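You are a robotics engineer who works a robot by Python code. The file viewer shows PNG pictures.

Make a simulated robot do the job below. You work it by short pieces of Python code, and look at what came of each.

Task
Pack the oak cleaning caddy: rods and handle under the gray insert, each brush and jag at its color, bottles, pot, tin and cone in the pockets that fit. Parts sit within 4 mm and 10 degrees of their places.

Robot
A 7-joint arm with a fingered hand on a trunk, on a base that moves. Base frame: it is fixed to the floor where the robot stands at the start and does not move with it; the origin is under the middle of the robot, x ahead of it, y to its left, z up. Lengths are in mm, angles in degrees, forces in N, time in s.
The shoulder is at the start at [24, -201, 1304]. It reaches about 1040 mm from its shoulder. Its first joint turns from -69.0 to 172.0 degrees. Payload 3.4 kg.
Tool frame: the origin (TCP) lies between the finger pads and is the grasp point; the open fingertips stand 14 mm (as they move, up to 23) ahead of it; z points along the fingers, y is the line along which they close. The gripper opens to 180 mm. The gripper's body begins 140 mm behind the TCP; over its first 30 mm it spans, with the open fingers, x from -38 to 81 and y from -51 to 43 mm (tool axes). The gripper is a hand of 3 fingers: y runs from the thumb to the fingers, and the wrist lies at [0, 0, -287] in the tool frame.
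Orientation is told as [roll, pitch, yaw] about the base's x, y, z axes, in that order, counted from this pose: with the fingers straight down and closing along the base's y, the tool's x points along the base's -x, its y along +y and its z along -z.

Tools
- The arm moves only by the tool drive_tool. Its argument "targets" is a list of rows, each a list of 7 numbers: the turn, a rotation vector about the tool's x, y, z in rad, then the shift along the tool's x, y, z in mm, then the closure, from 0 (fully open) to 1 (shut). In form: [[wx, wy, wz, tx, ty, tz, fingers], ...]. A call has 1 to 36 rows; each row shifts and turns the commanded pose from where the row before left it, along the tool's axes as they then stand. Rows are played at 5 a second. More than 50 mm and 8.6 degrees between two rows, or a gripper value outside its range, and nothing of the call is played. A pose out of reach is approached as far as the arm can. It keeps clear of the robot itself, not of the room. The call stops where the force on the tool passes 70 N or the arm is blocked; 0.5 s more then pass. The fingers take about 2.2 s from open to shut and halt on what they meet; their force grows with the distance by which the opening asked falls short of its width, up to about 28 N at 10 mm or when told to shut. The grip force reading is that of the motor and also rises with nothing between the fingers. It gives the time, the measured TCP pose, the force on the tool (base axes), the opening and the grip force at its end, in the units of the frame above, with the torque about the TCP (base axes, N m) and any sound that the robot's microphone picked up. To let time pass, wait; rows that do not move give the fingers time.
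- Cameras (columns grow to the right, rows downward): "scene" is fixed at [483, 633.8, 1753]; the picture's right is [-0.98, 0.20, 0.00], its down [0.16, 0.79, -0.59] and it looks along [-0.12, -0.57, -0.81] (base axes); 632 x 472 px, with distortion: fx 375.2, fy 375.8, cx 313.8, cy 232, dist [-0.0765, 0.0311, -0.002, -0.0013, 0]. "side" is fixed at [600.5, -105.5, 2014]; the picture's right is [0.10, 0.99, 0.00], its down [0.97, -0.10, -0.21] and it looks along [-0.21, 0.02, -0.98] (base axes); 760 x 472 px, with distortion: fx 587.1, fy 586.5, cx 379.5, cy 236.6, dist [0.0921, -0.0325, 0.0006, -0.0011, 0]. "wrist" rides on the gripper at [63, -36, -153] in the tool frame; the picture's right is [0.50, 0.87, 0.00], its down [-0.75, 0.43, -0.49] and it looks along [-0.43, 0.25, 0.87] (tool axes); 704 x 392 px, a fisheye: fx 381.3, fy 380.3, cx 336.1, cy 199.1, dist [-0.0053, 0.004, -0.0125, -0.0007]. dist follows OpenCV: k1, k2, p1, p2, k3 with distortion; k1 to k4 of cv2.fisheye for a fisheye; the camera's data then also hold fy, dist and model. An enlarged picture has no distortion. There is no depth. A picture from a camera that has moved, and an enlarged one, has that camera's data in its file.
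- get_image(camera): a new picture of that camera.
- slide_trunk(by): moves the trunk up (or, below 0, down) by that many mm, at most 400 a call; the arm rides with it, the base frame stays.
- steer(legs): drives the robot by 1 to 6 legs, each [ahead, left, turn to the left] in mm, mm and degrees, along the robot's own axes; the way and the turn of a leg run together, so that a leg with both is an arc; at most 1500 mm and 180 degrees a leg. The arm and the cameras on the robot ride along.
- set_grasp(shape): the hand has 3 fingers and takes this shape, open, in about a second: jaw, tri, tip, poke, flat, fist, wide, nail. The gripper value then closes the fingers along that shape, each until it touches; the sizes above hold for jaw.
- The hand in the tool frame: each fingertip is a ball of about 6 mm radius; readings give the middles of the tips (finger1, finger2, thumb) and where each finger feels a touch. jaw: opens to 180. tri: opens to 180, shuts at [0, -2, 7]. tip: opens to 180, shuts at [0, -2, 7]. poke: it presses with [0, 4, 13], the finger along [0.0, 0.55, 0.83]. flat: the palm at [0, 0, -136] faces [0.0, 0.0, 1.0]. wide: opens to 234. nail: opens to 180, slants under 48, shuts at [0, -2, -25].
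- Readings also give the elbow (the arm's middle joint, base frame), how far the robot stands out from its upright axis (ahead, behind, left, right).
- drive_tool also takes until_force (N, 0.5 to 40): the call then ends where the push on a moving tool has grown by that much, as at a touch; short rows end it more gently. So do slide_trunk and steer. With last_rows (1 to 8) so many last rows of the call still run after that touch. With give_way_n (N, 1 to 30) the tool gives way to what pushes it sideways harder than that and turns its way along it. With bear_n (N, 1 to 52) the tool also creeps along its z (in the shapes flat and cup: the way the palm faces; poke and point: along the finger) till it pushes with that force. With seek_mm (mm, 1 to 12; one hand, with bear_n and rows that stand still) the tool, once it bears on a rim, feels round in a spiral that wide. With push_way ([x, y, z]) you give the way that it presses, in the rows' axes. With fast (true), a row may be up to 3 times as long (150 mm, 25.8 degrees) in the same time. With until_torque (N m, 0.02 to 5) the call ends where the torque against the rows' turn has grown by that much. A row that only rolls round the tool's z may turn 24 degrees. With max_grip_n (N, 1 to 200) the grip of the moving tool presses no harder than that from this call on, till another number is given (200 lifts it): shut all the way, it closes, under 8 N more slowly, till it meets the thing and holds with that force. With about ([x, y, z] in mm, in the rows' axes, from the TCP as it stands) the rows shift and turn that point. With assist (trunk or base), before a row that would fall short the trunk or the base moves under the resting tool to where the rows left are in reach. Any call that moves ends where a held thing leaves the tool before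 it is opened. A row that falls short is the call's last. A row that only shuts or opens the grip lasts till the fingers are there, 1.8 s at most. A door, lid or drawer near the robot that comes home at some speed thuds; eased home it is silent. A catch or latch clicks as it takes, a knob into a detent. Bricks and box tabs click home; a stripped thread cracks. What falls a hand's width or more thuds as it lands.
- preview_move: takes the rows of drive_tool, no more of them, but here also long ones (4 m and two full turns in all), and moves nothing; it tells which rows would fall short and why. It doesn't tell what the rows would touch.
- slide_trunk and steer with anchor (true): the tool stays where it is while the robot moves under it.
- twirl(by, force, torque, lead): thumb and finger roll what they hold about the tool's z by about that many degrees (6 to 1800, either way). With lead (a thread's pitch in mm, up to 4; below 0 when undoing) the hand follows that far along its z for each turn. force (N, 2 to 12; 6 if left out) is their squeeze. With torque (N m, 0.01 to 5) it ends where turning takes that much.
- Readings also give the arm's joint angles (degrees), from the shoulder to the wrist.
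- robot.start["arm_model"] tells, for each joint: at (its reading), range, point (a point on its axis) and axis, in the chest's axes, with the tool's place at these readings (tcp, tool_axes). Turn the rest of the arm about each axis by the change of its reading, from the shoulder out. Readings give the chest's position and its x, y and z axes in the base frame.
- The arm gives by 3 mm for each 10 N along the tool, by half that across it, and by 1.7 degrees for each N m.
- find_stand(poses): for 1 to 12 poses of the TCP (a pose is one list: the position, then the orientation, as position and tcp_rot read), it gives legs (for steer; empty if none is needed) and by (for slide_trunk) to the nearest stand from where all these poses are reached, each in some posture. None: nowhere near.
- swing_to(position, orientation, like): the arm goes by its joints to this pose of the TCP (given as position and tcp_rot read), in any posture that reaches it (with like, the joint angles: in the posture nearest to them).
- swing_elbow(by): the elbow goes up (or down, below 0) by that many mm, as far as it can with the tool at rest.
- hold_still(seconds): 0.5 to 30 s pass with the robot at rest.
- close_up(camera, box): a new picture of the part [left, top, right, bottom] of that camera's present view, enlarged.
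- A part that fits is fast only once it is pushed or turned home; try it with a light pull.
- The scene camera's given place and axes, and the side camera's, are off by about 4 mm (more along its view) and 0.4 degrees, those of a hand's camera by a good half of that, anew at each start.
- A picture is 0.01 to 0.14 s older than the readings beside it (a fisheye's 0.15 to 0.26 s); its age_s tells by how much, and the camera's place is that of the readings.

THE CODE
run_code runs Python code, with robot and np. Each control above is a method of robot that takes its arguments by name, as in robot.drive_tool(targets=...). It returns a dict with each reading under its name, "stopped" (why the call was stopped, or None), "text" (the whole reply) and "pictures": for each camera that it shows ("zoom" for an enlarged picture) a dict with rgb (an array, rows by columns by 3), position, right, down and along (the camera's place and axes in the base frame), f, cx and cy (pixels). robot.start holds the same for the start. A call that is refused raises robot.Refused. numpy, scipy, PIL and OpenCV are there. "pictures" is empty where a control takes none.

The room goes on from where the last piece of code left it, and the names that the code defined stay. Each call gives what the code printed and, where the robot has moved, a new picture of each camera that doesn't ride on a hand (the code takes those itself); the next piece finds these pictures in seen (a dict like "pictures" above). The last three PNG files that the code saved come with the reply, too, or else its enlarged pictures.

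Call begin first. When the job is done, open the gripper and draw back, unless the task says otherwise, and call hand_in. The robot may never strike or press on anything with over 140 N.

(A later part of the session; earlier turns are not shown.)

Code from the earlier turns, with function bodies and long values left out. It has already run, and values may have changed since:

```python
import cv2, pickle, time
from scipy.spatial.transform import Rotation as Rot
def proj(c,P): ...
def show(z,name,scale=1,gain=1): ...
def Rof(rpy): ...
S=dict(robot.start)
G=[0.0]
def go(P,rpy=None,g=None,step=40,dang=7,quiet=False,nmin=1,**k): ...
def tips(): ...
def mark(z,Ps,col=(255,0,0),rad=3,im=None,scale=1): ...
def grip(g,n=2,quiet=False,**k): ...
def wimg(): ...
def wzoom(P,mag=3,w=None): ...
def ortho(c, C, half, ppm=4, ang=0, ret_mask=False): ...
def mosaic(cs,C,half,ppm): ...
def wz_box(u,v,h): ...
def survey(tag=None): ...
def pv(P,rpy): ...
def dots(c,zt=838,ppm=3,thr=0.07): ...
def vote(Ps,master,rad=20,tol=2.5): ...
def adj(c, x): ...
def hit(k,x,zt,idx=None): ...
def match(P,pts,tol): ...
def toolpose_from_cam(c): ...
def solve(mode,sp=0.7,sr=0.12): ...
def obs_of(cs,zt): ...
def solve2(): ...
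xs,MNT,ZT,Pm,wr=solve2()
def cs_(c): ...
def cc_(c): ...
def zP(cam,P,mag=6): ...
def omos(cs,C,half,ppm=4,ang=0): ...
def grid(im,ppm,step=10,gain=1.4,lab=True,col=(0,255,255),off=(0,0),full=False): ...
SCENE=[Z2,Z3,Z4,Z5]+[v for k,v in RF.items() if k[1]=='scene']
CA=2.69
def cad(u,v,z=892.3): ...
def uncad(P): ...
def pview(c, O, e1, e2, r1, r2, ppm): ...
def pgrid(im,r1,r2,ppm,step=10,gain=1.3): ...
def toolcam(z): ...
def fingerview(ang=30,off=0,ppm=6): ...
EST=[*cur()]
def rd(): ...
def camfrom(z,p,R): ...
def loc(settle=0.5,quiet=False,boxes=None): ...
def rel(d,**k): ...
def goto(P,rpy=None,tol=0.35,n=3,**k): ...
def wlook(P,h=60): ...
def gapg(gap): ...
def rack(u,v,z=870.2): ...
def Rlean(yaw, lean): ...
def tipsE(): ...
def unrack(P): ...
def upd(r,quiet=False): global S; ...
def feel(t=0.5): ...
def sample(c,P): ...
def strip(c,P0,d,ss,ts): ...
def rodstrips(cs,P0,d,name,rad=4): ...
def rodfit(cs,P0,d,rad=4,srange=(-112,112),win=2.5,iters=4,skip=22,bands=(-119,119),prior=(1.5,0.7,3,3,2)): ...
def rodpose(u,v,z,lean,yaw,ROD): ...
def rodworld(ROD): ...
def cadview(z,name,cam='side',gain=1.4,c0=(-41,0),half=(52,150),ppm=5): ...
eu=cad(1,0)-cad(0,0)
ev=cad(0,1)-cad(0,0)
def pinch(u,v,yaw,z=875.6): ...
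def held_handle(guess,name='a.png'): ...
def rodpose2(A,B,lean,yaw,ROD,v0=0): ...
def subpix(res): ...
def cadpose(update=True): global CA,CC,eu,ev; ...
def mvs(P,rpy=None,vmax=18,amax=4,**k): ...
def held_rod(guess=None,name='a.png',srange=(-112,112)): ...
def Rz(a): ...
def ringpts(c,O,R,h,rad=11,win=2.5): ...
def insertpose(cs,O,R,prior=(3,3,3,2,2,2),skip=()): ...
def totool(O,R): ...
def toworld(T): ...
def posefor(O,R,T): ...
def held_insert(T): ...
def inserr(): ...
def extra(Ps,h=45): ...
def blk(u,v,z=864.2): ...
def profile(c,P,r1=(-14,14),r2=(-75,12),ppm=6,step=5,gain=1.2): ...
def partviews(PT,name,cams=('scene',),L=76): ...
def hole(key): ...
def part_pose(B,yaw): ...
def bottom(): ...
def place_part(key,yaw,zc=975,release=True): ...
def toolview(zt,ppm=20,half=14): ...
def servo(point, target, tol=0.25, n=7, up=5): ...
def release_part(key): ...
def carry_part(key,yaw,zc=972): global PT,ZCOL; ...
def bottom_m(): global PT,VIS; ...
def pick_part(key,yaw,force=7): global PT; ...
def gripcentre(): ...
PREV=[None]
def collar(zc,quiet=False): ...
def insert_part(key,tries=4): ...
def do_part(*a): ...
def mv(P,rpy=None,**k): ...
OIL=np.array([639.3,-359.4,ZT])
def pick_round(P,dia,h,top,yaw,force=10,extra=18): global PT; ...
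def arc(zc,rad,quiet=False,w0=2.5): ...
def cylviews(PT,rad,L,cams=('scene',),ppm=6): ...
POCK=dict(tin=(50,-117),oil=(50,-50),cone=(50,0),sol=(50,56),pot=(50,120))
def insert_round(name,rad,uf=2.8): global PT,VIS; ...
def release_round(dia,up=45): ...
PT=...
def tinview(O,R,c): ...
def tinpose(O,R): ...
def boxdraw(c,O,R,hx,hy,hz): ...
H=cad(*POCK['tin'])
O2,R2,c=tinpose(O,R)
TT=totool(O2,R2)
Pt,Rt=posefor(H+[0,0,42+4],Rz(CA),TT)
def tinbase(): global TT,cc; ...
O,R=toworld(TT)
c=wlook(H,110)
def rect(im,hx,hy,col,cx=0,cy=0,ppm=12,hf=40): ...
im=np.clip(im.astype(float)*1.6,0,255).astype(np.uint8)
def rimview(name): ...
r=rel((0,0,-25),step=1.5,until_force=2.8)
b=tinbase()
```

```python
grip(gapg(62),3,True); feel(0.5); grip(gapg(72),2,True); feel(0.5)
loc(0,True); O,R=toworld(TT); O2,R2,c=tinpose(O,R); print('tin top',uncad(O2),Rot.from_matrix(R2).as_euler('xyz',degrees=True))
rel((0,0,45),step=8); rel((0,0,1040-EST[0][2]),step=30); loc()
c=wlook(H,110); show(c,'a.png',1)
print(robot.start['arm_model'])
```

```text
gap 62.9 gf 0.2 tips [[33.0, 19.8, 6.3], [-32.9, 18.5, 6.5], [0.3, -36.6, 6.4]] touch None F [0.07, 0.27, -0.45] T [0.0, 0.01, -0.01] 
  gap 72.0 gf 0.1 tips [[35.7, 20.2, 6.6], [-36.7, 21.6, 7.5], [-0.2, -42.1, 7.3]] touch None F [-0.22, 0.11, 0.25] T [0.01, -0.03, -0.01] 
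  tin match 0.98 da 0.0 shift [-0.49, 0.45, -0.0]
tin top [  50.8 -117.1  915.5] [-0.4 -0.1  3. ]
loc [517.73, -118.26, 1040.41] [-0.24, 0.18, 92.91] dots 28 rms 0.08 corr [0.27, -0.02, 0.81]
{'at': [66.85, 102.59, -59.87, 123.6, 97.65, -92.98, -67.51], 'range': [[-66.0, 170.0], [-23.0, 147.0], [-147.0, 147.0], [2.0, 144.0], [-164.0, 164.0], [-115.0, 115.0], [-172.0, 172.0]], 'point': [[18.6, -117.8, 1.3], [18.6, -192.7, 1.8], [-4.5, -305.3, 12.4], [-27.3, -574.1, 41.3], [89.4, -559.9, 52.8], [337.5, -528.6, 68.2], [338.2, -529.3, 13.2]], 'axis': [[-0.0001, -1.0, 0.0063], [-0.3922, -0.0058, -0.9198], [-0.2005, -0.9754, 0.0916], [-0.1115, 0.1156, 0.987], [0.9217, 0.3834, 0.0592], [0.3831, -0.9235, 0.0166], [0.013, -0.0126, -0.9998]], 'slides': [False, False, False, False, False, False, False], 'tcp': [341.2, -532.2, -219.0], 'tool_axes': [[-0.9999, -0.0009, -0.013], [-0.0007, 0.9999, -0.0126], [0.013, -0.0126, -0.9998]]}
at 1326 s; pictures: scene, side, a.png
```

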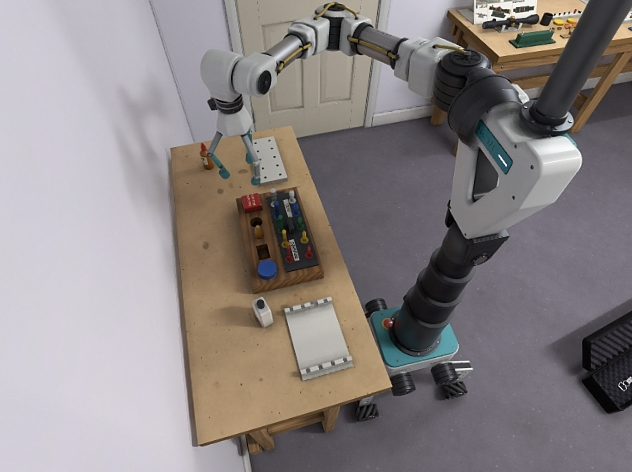

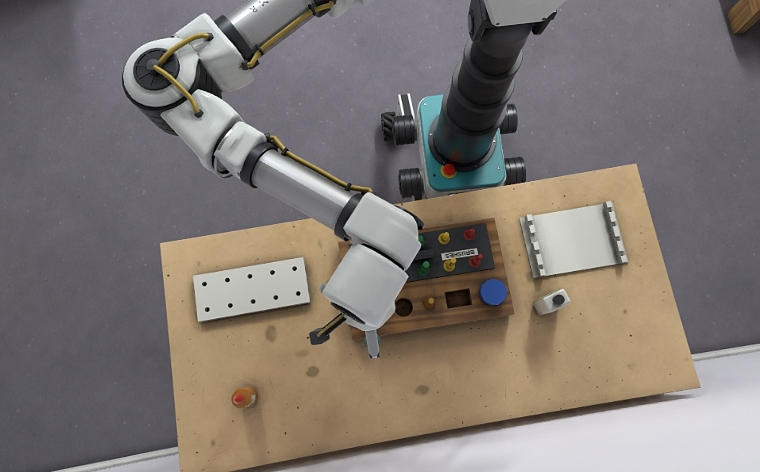

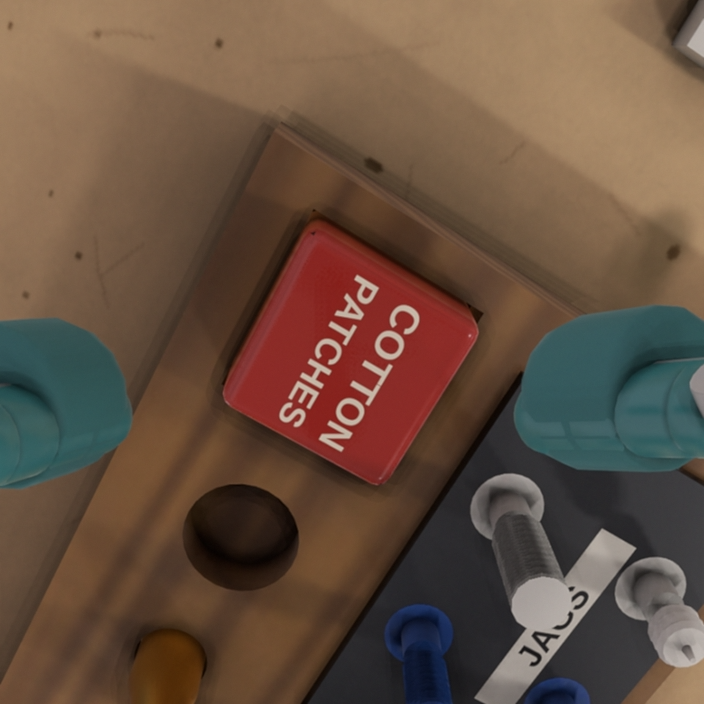

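```python
def prev(poses):
    p0,r0=EST; rows=[]
    for P,rpy in poses:
        R=Rof(rpy); rv=Rot.from_matrix(r0.T@R).as_rotvec(); rows.append([*map(float,rv),*map(float,r0.T@(np.array(P)-p0)),float(G[0])]); p0,r0=np.array(P,float),R
    print(robot.preview_move(targets=rows)['text'])
print(S['joint angles'])
for yaw in(93,33,-27):
    print(yaw); prev([([OIL[0],OIL[1],1040],(0,0,yaw)),([OIL[0],OIL[1],ZT+64],(0,0,yaw)),([OIL[0],OIL[1],1050],(0,0,yaw))])
```

```text
[84.0, 63.8, -78.6, 116.7, 89.2, -96.3, -130.3]
93
would fall short: row 1, 2, 3 (row 1: joint 7 at its end (1 is at the shoulder); short by 24.0 mm and 0.0 degrees; another posture of the arm reaches the last pose; with assist the robot looks for a place from which the rows are in reach)
fingertips at the last pose, as now bent (base frame): [[622.0, -396.0, 1042.0], [618.0, -323.0, 1042.0], [683.0, -356.0, 1042.0]]
33
every row is in reach
fingertips at the last pose, as now bent (base frame): [[600.0, -361.0, 1042.0], [661.0, -321.0, 1042.0], [664.0, -394.0, 1042.0]]
-27
every row is in reach
fingertips at the last pose, as now bent (base frame): [[619.0, -323.0, 1042.0], [684.0, -356.0, 1042.0], [622.0, -396.0, 1042.0]]
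at 1326 s; pictures: scene, side
```

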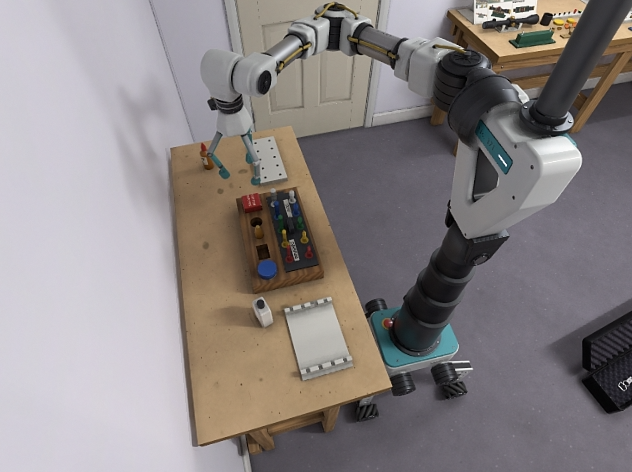

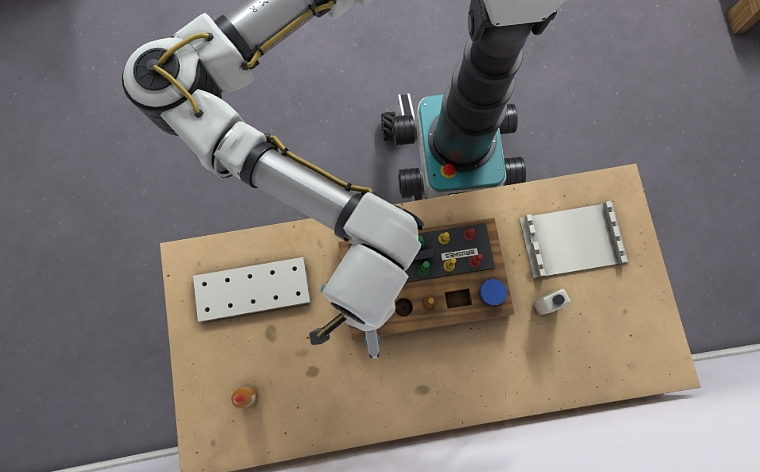

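```python
grip(gapg(54),3,True)
mv([560,-200,1040],(0,0,30),step=40,dang=8); mv([OIL[0],OIL[1],1030],(0,0,CA-30),step=40,dang=8)
mv([OIL[0],OIL[1],ZT+105+35],(0,0,CA-30),step=20); loc()
c=wlook(np.array([OIL[0],OIL[1],ZT+55]),70); im=c['rgb'].copy()
def circ(im,c,P,rad,col=(0,255,255)):
    t=np.radians(np.arange(0,360,10)); uv=proj(c,np.array(P)+np.c_[rad*np.cos(t),rad*np.sin(t),0*t])
    for u,v in uv: cv2.circle(im,(int(u*16),int(v*16)),16,col,-1,cv2.LINE_AA,4)
for h,rad in((0,17),(66,17),(88,8),(105,1.5)): circ(im,c,[OIL[0],OIL[1],ZT+h],rad)
show(im,'a.png',1.3); print(S['joint angles'])
```

```text
loc [641.31, -358.13, 987.94] [0.3, 0.15, -26.7] dots 27 rms 0.06 corr [0.11, 0.38, -0.75]
[81.3, 53.8, -77.4, 60.6, 82.7, -91.5, -57.3]
at 1333 s; pictures: scene, side, a.png
```

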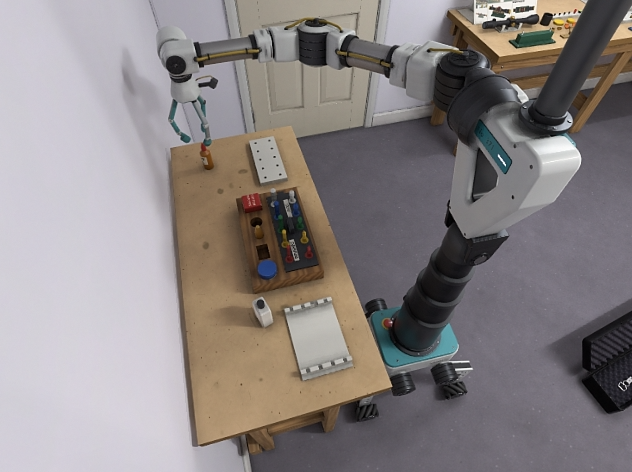

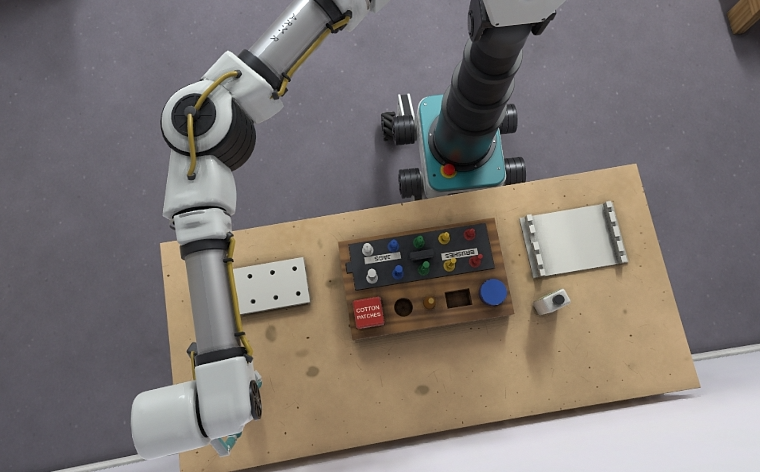

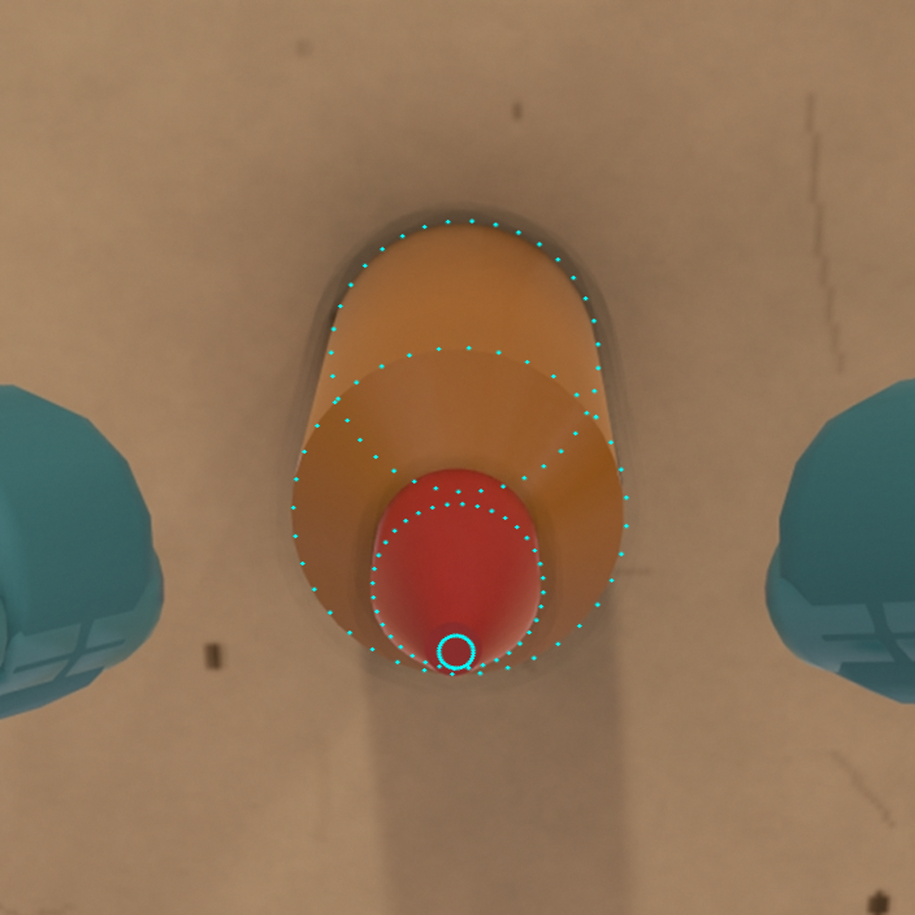

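```python
ok=pick_round(OIL,34,57,105,CA-30,force=11); print(ok); ZB=PT[0][2]; print(PT)
PT,v0=arc(ZB,17); print(bottom()-np.array([OIL[0],OIL[1],ZT]))
rel((0,0,6),step=2); feel(1.5); loc(0,True); PT,v1=arc(ZB,17)
show(np.hstack([v0,v1]),'a.png',1)
```

```text
servo err [0.3, -0.01, 0.33] tries 1
  gap 31.0 gf 10.8 tips [[18.1, 11.4, 6.6], [-18.2, 11.2, 7.4], [0.1, -19.8, 6.0]] touch [[14.3, 9.3, 7.1], [-15.2, 9.0, 7.4], [-0.2, -16.3, 6.7]] F [0.0, 0.01, -0.04] T [0.04, 0.02, 0.01] 
True
(array([ 0.4,  0. , 63.8]), array([-0., -0., -1.]))
  arc offset 0.18 -0.89 score 6.7 grip 0.93 -0.49
[ 1.2 -0.   0. ]
  gap 31.0 gf 11.1 tips [[18.1, 11.4, 6.6], [-18.2, 11.2, 7.4], [0.1, -19.8, 6.0]] touch [[13.6, 9.1, 7.1], [-14.9, 9.0, 7.1], [-0.1, -15.5, 6.6]] F [0.07, 0.21, -0.59] T [-0.01, 0.01, 0.0] 
  arc offset 0.18 -0.79 score 7.0 grip 0.93 -0.49
at 1349 s; pictures: scene, side, a.png
```

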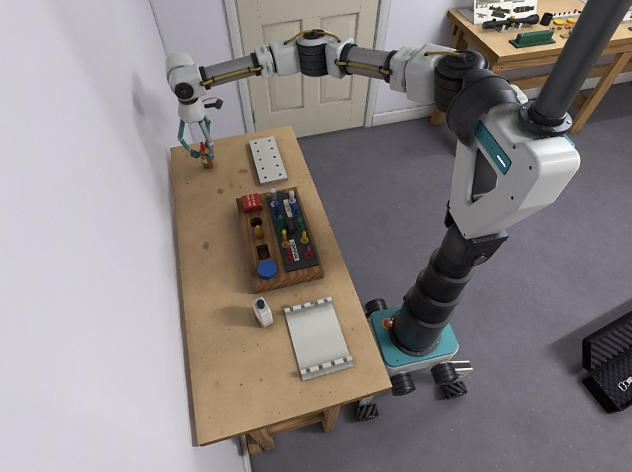

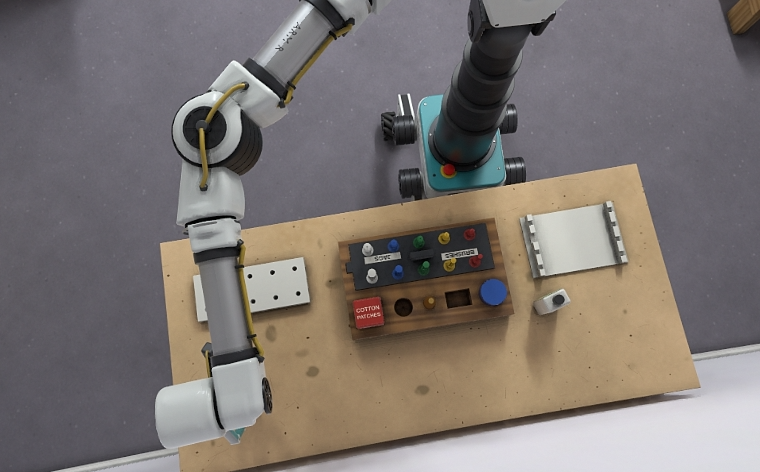

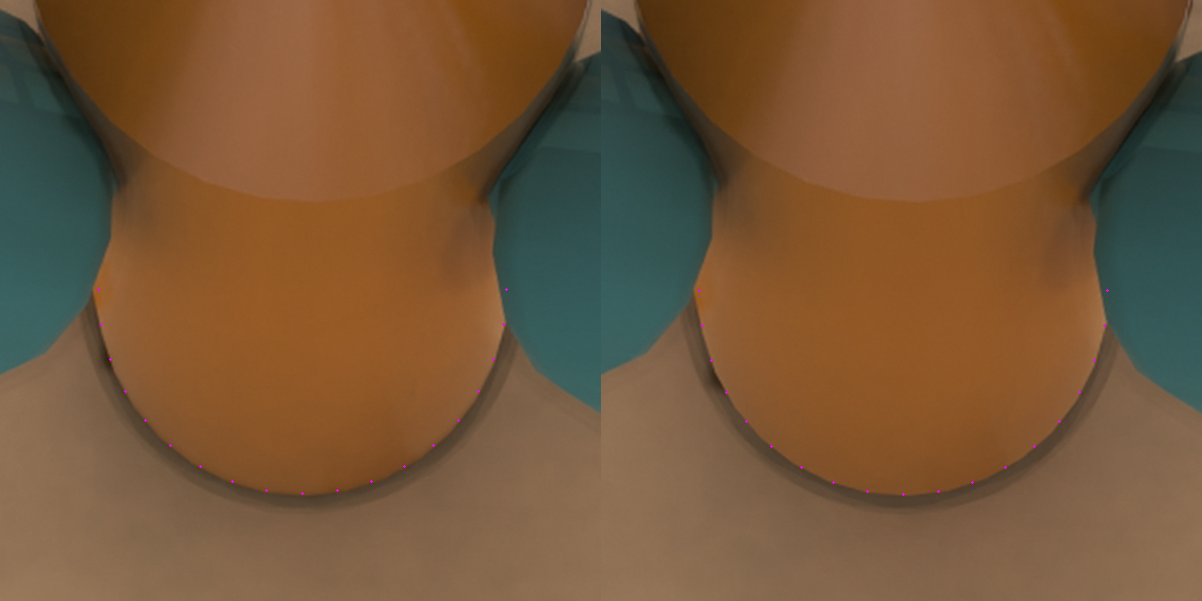

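```python
mvs([EST[0][0],EST[0][1],1045],vmax=14); 
H=cad(*POCK['oil'])
mvs([(H[0]+OIL[0])/2+20,(H[1]+OIL[1])/2,1045],vmax=18); mvs([H[0],H[1],1045],(0,0,CA-30),vmax=18); feel(0.5); loc(quiet=True)
r=mv([H[0],H[1],H[2]+ZB+10],(0,0,CA-30),step=5,until_force=2.8); print(r['stopped']); loc(); PT,v=arc(ZB,17)
print(bottom()-H, 'axis',EST[1]@PT[1]); show(v,'a.png',1.2)
```

```text
gap 31.1 gf 11.1 tips [[16.3, 8.1, 6.5], [-18.1, 8.8, 5.8], [0.2, -21.9, 6.9]] touch [[13.2, 6.1, 5.7], [-15.4, 7.5, 5.8], [0.3, -19.1, 7.1]] F [-0.17, 0.19, -0.71] T [-0.01, 0.02, -0.02] 
None
loc [508.77, -52.05, 965.68] [-0.05, -0.02, -27.32] dots 39 rms 0.06 corr [-0.49, 0.08, -0.05]
  arc offset -1.32 0.41 score 3.7 grip -1.88 -0.88
[ 0.3 -2.   9.5] axis [ 0. -0.  1.]
at 1366 s; pictures: scene, side, a.png
```

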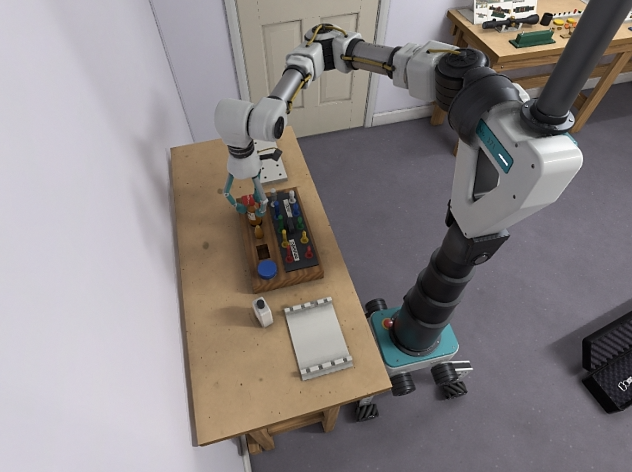

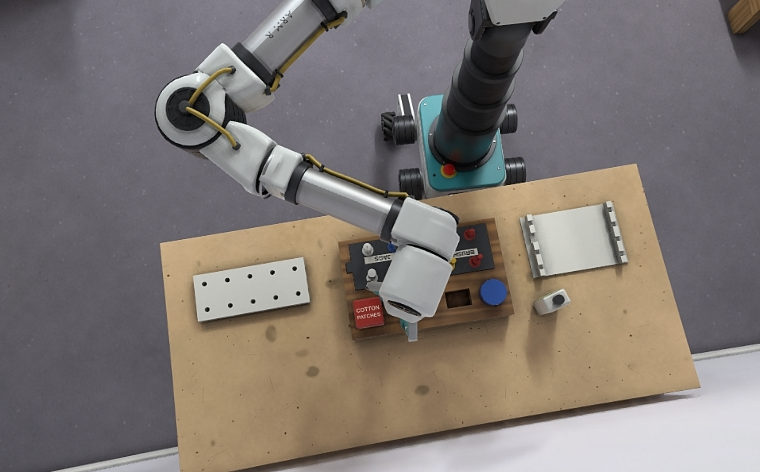

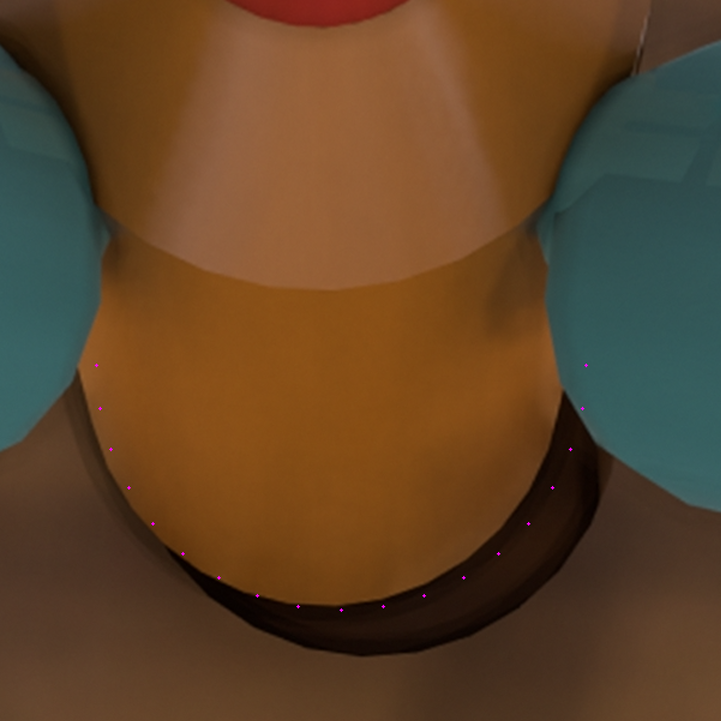

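```python
PREV[0]=None; PT,v=arc(ZB,17,w0=3.5); print(bottom()-H,'axis',(EST[1]@PT[1]).round(3), PT)
B=bottom(); ax=EST[1]@PT[1]; ax=ax*np.sign(ax[2])
c=wlook(B+ax*55,100); im=c['rgb'].copy()
for h,rad in((0,17),(66,17),(88,8),(105,1.5)): circ(im,c,B+ax*h,rad)
show(im,'b.png',1.3); show(v,'a.png',1)
z=zP('scene',B+ax*50,8); im=z['rgb'].copy()
for h,rad in((0,17),(66,17),(88,8),(105,1.5)): circ(im,z,B+ax*h,rad)
show(im,'c.png',1.3)
```

```text
arc offset -2.48 -0.23 score 7.2 grip -1.88 -0.88
[ 1.  -3.2  9.5] axis [0. 0. 1.] (array([-1.4, -2.1, 63.8]), array([-0.,  0., -1.]))
at 1366 s; pictures: b.png, a.png, c.png
```

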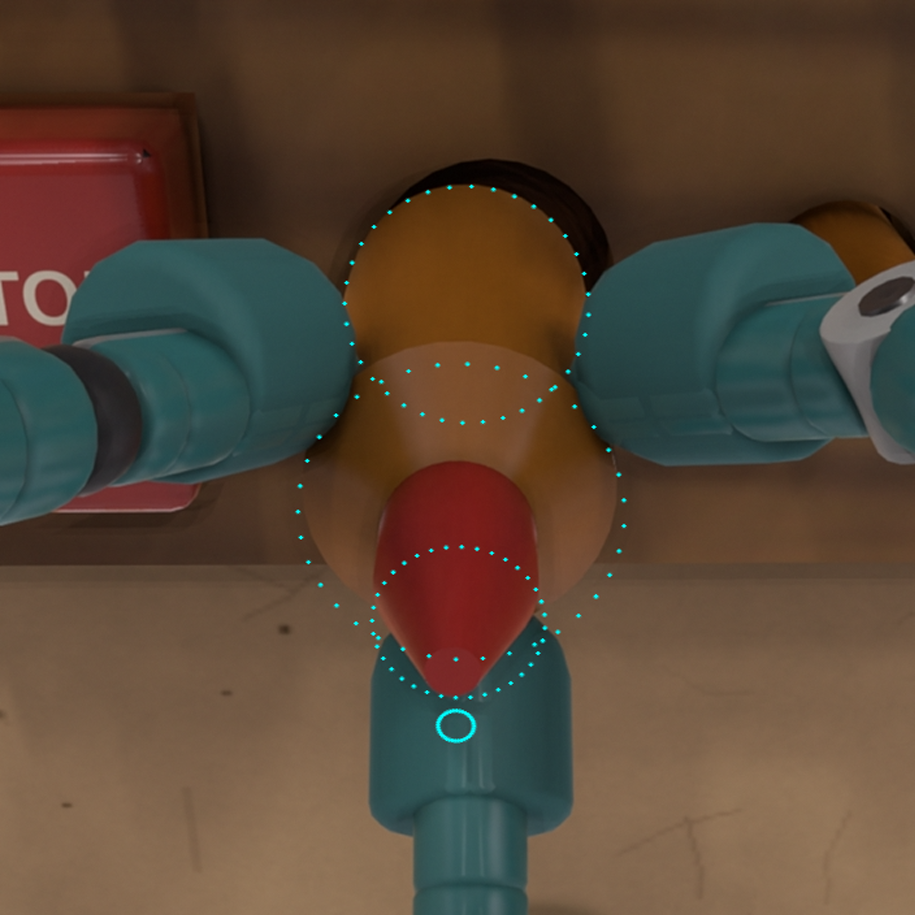

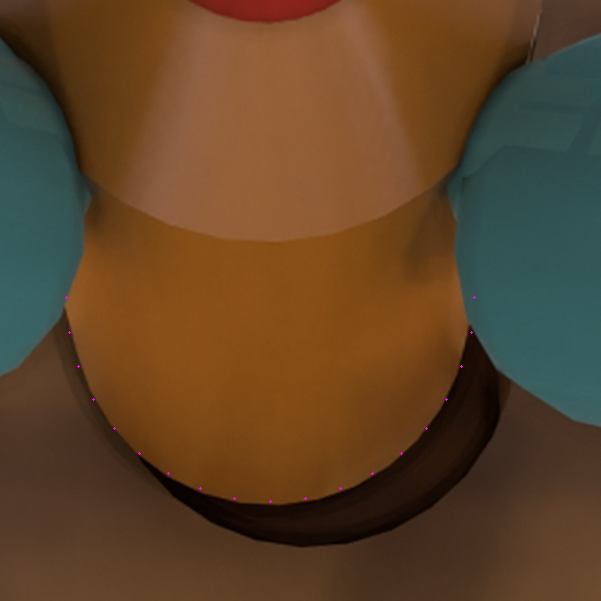

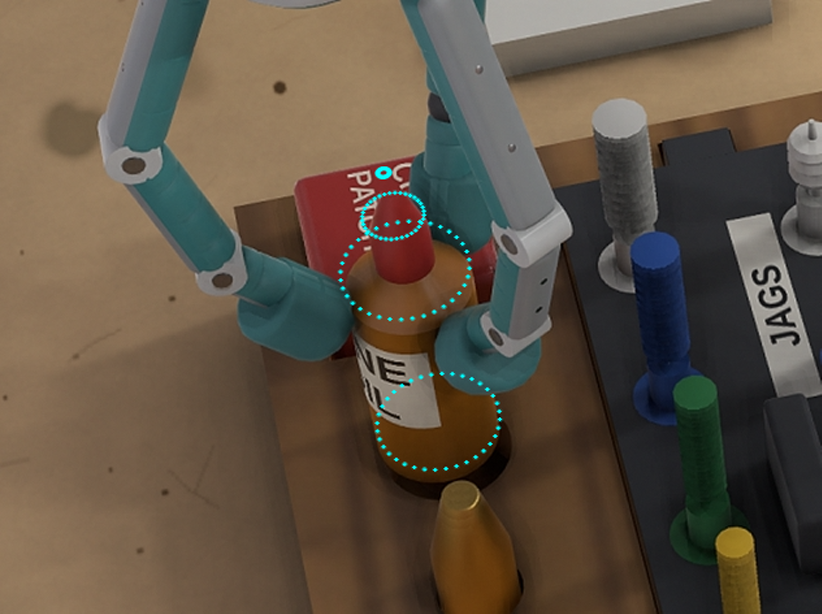

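```python
from scipy.optimize import minimize
def cpts(B,a,h,rad,c,th):
    m=np.array(c['position'])-B; m-=a*(m@a); m/=np.linalg.norm(m); e=np.cross(a,m); t=np.radians(th)
    return B+a*h+rad*(np.cos(t)[:,None]*m+np.sin(t)[:,None]*e)
def samp(f,uv): return cv2.remap(f,uv[None,:,0].astype(np.float32),uv[None,:,1].astype(np.float32),cv2.INTER_LINEAR)[0]
def oilfit(B0,a0,cs,rng=8):
    fs=[cv2.GaussianBlur(k['rgb'].astype(np.float32),(0,0),1.0) for k in cs]
    feats=[(0,17,np.arange(-70,71,3.)),(66,17,np.arange(-40,41,3.)),(105,2.5,np.arange(-180,180,20.))]
    def sc(x,d=0.3):
        B=B0+x[:3]; a=a0+np.array([x[3],x[4],0])/60; a/=np.linalg.norm(a); s=0
        for k,f in zip(cs,fs):
            for h,rad,th in feats:
                s+=np.sqrt(np.minimum(np.linalg.norm(samp(f,proj(k,cpts(B,a,h,rad-d,k,th)))-samp(f,proj(k,cpts(B,a,h,rad+d,k,th))),axis=1),50)).mean()*(0.4 if h>100 else 1)
        return -s
    best=[]
    ray=B0-np.array(cs[0]['position']); ray/=-ray[2]
    for dz in np.arange(0,rng+.1,1.):
        x0=np.r_[ray*dz,-(ray[:2]*dz)]
        r=minimize(sc,x0,args=(0.7,),method='Nelder-Mead',options=dict(initial_simplex=x0+np.vstack([np.zeros(5),np.eye(5)*0.7]),xatol=0.02,fatol=0.002,maxfev=400))
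        r=minimize(sc,r.x,method='Nelder-Mead',options=dict(initial_simplex=r.x+np.vstack([np.zeros(5),np.eye(5)*0.3]),xatol=0.02,fatol=0.002,maxfev=400)); best.append((r.fun,r.x))
    best.sort(key=lambda q:q[0]); 
    for f_,x in best[:3]: print('  ',round(f_,2),x.round(2).tolist())
    x=best[0][1]; a=a0+np.array([x[3],x[4],0])/60; return B0+x[:3],a/np.linalg.norm(a)
B2,a2=oilfit(B,ax,[c,z]); print('base',(B2-H).round(2).tolist(),'tilt',np.degrees(a2[:2]).round(2).tolist())
ims=[]
for k in(c,z):
    im=k['rgb'].copy()
    for h,rad in((0,17),(66,17),(88,8),(105,2.5)): circ(im,k,B2+a2*h,rad)
    ims.append(im)
show(ims[0],'a.png',1.2); show(ims[1],'b.png',1.4)
```

```text
-22.68 [1.51, -0.16, -6.44, -1.45, -0.17]
   -22.68 [1.51, -0.15, -6.41, -1.45, -0.17]
   -22.68 [1.5, -0.16, -6.42, -1.43, -0.17]
base [2.5, -3.32, 3.11] tilt [-0.74, 0.51]
at 1366 s; pictures: a.png, b.png
```

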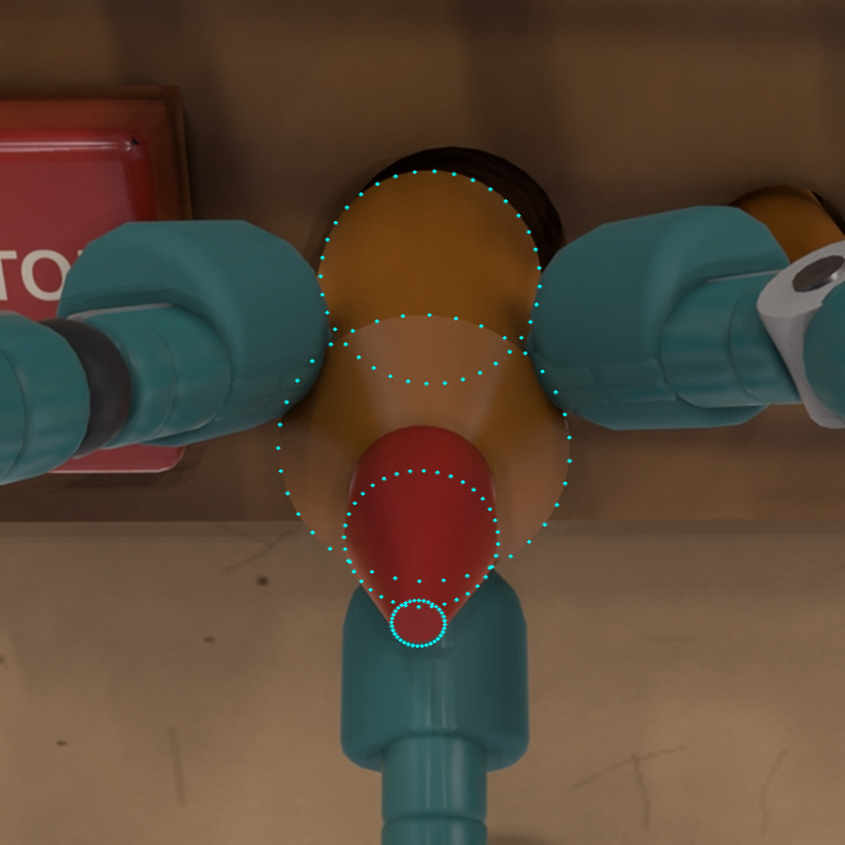

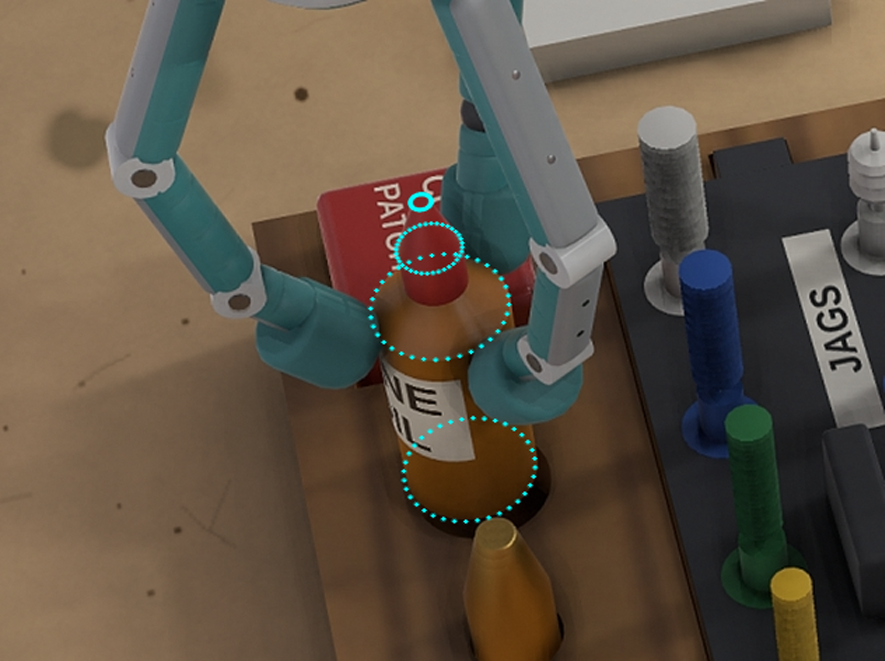

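```python
PT=(EST[1].T@(B2-EST[0]),EST[1].T@a2); ZB=PT[0][2]; print(PT)
d=H-B2; d[2]=0
rel(d+[0,0,1.0],step=2.5); loc(0.1,True); e=bottom()-H; print(e.round(2))
if np.linalg.norm(e[:2])>0.6:
    rel([-e[0],-e[1],0],step=2); 
r=rel((0,0,-27),step=1.5,until_force=2.8); print(r['stopped']); feel(); loc(0,True)
B=bottom(); ax=EST[1]@PT[1]; print('model',(B-H).round(2))
def oilnow(rng=3):
    global PT,ZB
    B=bottom(); ax=EST[1]@PT[1]; ax=ax*np.sign(ax[2]); c=wlook(B+ax*55,100); z=zP('scene',B+ax*50,8)
    B2,a2=oilfit(B+[0,0,2],ax,[c,z],rng+2); print('base',(B2-H).round(2).tolist(),'tilt',np.degrees(a2[:2]).round(2).tolist())
    for k,nm in((c,'a.png'),(z,'b.png')):
        im=k['rgb'].copy()
        for h,rad in((0,17),(66,17),(88,8),(105,2.5)): circ(im,k,B2+a2*h,rad)
        show(im,nm,1.2)
    return B2,a2
B2,a2=oilnow()
```

```text
(array([-2.8, -1.5, 70.3]), array([ 0.,  0., -1.]))
Traceback (most recent call last):
  File "code99", line 4, in <module>
    rel(d+[0,0,1.0],step=2.5); loc(0.1,True); e=bottom()-H; print(e.round(2))
                               ~~~^^^^^^^^^^
  File "code23", line 9, in loc
    if settle: upd(robot.hold_still(seconds=settle),True)
                   ~~~~~~~~~~~~~~~~^^^^^^^^^^^^^^^^
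Refused: 0.1 is not a number from 0.5 to 30
at 1367 s; pictures: scene, side
```

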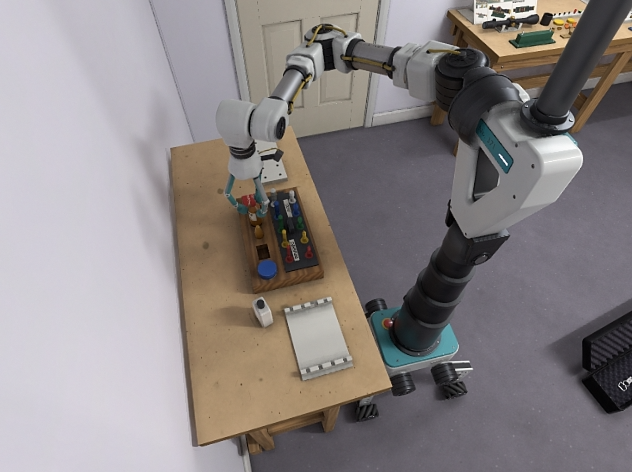

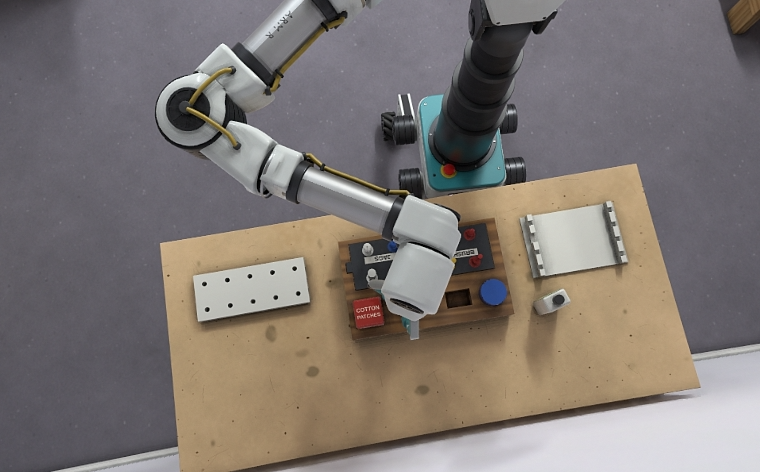

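```python
def oilnow(rng=3):
    global PT,ZB
    B=bottom(); ax=EST[1]@PT[1]; ax=ax*np.sign(ax[2]); c=wlook(B+ax*55,100); z=zP('scene',B+ax*50,8)
    B2,a2=oilfit(B+[0,0,1],ax,[c,z],rng); print('base',(B2-H).round(2).tolist(),'tilt',np.degrees(a2[:2]).round(2).tolist())
    for k,nm in((c,'a.png'),(z,'b.png')):
        im=k['rgb'].copy()
        for h,rad in((0,17),(66,17),(88,8),(105,2.5)): circ(im,k,B2+a2*h,rad)
        show(im,nm,1.2)
    PT=(EST[1].T@(B2-EST[0]),EST[1].T@a2); ZB=PT[0][2]; print('  in tool',PT[0].round(2).tolist())
    return B2,a2
loc(0.5,True); B2,a2=oilnow(); e=B2-H
if np.linalg.norm(e[:2])>0.6:
    rel([-e[0],-e[1],0],step=2); loc(0.5,True); print((bottom()-H).round(2))
r=rel((0,0,-27),step=1.5,until_force=2.8); print(r['stopped']); feel(); loc(0,True)
print('model',(bottom()-H).round(2))
B2,a2=oilnow()
```

```text
-22.84 [-0.08, -0.09, -0.33, -0.14, 0.12]
   -22.81 [-0.1, -0.02, -0.23, -0.13, 0.12]
   -22.74 [-0.19, -0.13, -0.23, -0.03, 0.27]
base [-0.49, -0.11, 3.84] tilt [-0.86, 0.63]
  in tool [-2.76, -1.63, 69.61]
STOPPED stopped in row 18: the force on the tool changed by as much as was asked; the commanded pose now lies on the row's line, as far along as the tool got
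stopped in row 18: the force on the tool changed by as much as was asked; the commanded pose now lies on the row's line, as far along as the tool got
  gap 32.5 gf 10.4 tips [[17.4, 7.6, 7.4], [-19.0, 8.7, 5.9], [-0.4, -21.2, 5.2]] touch [[12.9, 6.0, 5.6], [-16.2, 7.3, 5.6], [-0.2, -17.8, 5.8]] F [0.11, -0.13, -0.46] T [-0.01, 0.01, -0.03] 
model [  0.4   0.8 -18.3]
   -19.09 [4.22, -1.3, -1.05, -3.44, 1.11]
   -18.15 [1.91, 0.43, -1.42, -1.34, -0.39]
   -18.1 [3.07, 1.75, -1.75, -2.28, -1.64]
base [4.64, -0.54, -18.38] tilt [-4.13, 1.68]
  in tool [-7.11, -0.85, 69.66]
at 1372 s; pictures: scene, side, a.png, b.png
```

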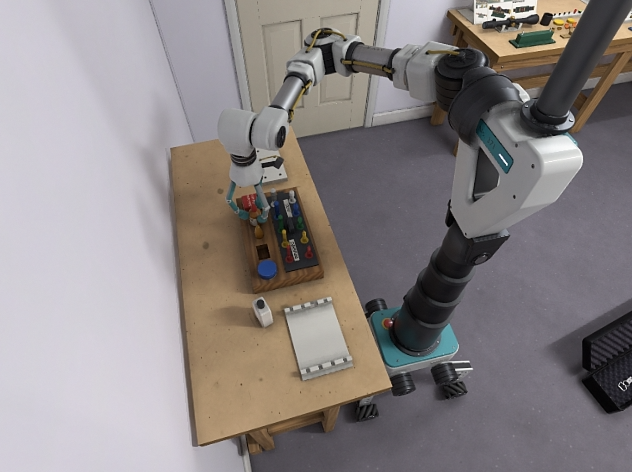

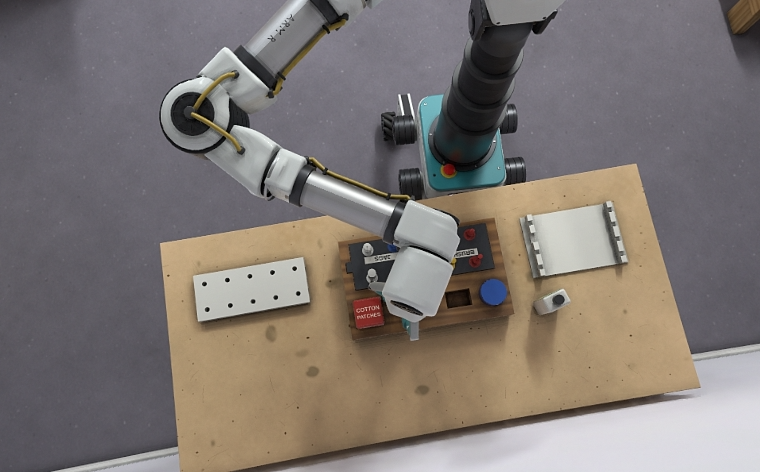

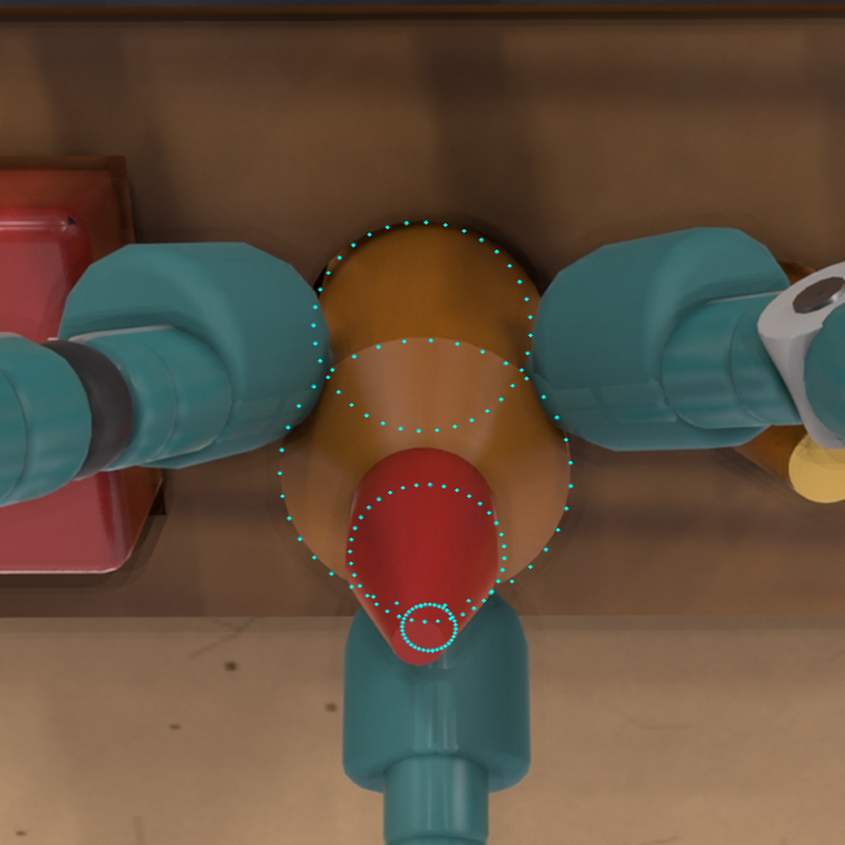

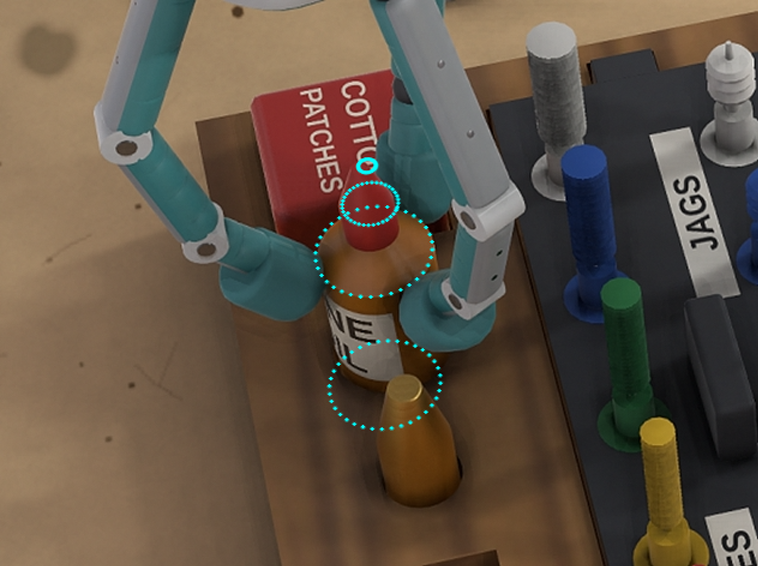

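```python
release_round(34,up=60); rel((0,0,15),step=10); loc()
Bf=cad(*POCK['oil']); Bf[2]=873.2
c=wlook(Bf+[0,0,60],80); z=zP('scene',Bf+[0,0,50],8); ims=[]
for k,nm in((c,'a.png'),(z,'b.png')):
    im=k['rgb'].copy()
    for h,rad in((20,17),(66,17),(105,2.5)): circ(im,k,Bf+[0,0,h],rad)
    show(im,nm,1.2)
```

```text
gap 48.2 gf 0.1 tips [[26.6, 14.0, 7.7], [-26.4, 14.3, 6.3], [-0.1, -30.1, 7.3]] touch None F [0.12, -0.01, 0.07] T [-0.02, -0.03, 0.01] 
loc [506.35, -48.7, 1053.77] [-0.05, -0.02, -27.31] dots 45 rms 0.07 corr [-0.01, 0.49, -0.72]
at 1378 s; pictures: scene, side, a.png, b.png
```

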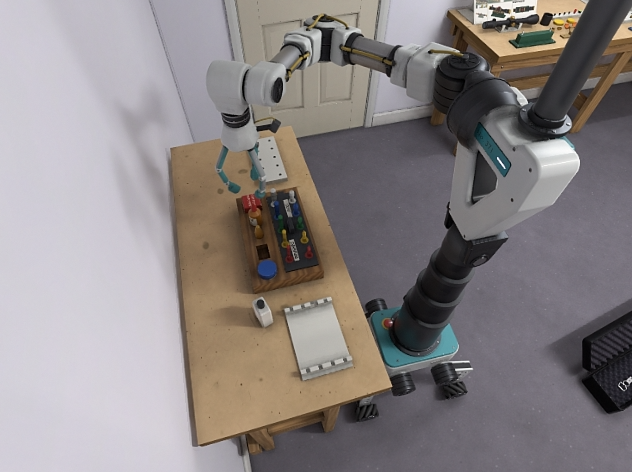

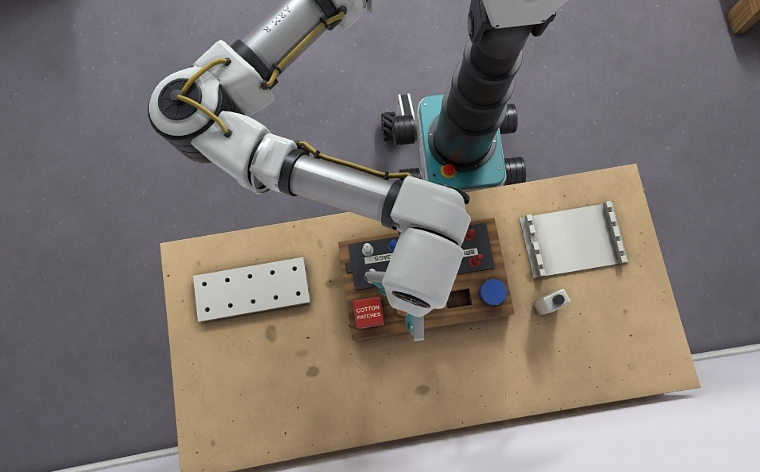

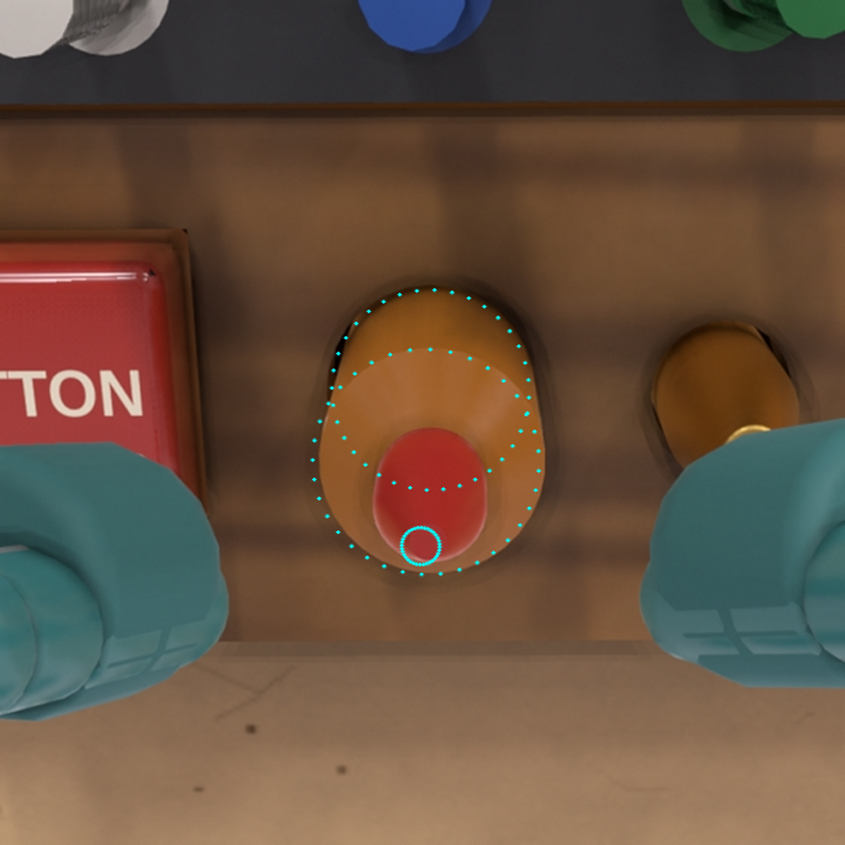

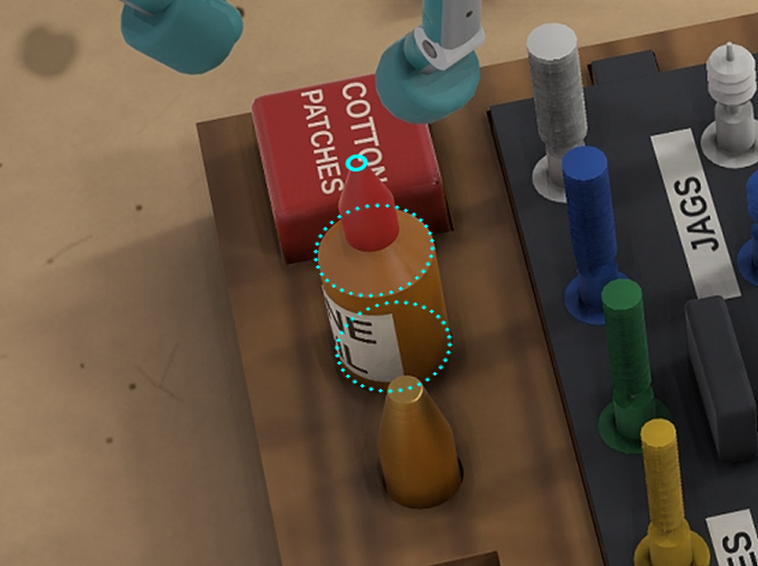

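```python
grip(gapg(58),3,True)
mv([515,80,1055],(0,0,40),step=35,dang=8); mv([527,228,1040],(0,0,109.5),step=35,dang=8); mv([522,226,ZT+92.5+45],(0,0,109.5),step=20); loc()
SO=np.array([527.2,228.6,ZT+76]); SR=Rz(19.5)
def soldraw(k,O,R):
    im=boxdraw(k,O,R,14,22,76); circ(im,k,O+R[:,2]*16.5,9,(255,0,255)); return im
c=wlook(SO-[0,0,20],75); z=zP('scene',SO-[0,0,30],8)
show(soldraw(c,SO,SR),'a.png',1.3); show(soldraw(z,SO,SR),'b.png',1.3); print(S['joint angles'])
```

```text
loc [520.45, 225.87, 988.07] [0.24, -0.18, 109.32] dots 29 rms 0.05 corr [-0.92, -0.45, -0.55]
[80.3, 21.8, -82.4, 107.6, 81.9, -96.5, -114.6]
at 1386 s; pictures: scene, side, a.png, b.png
```

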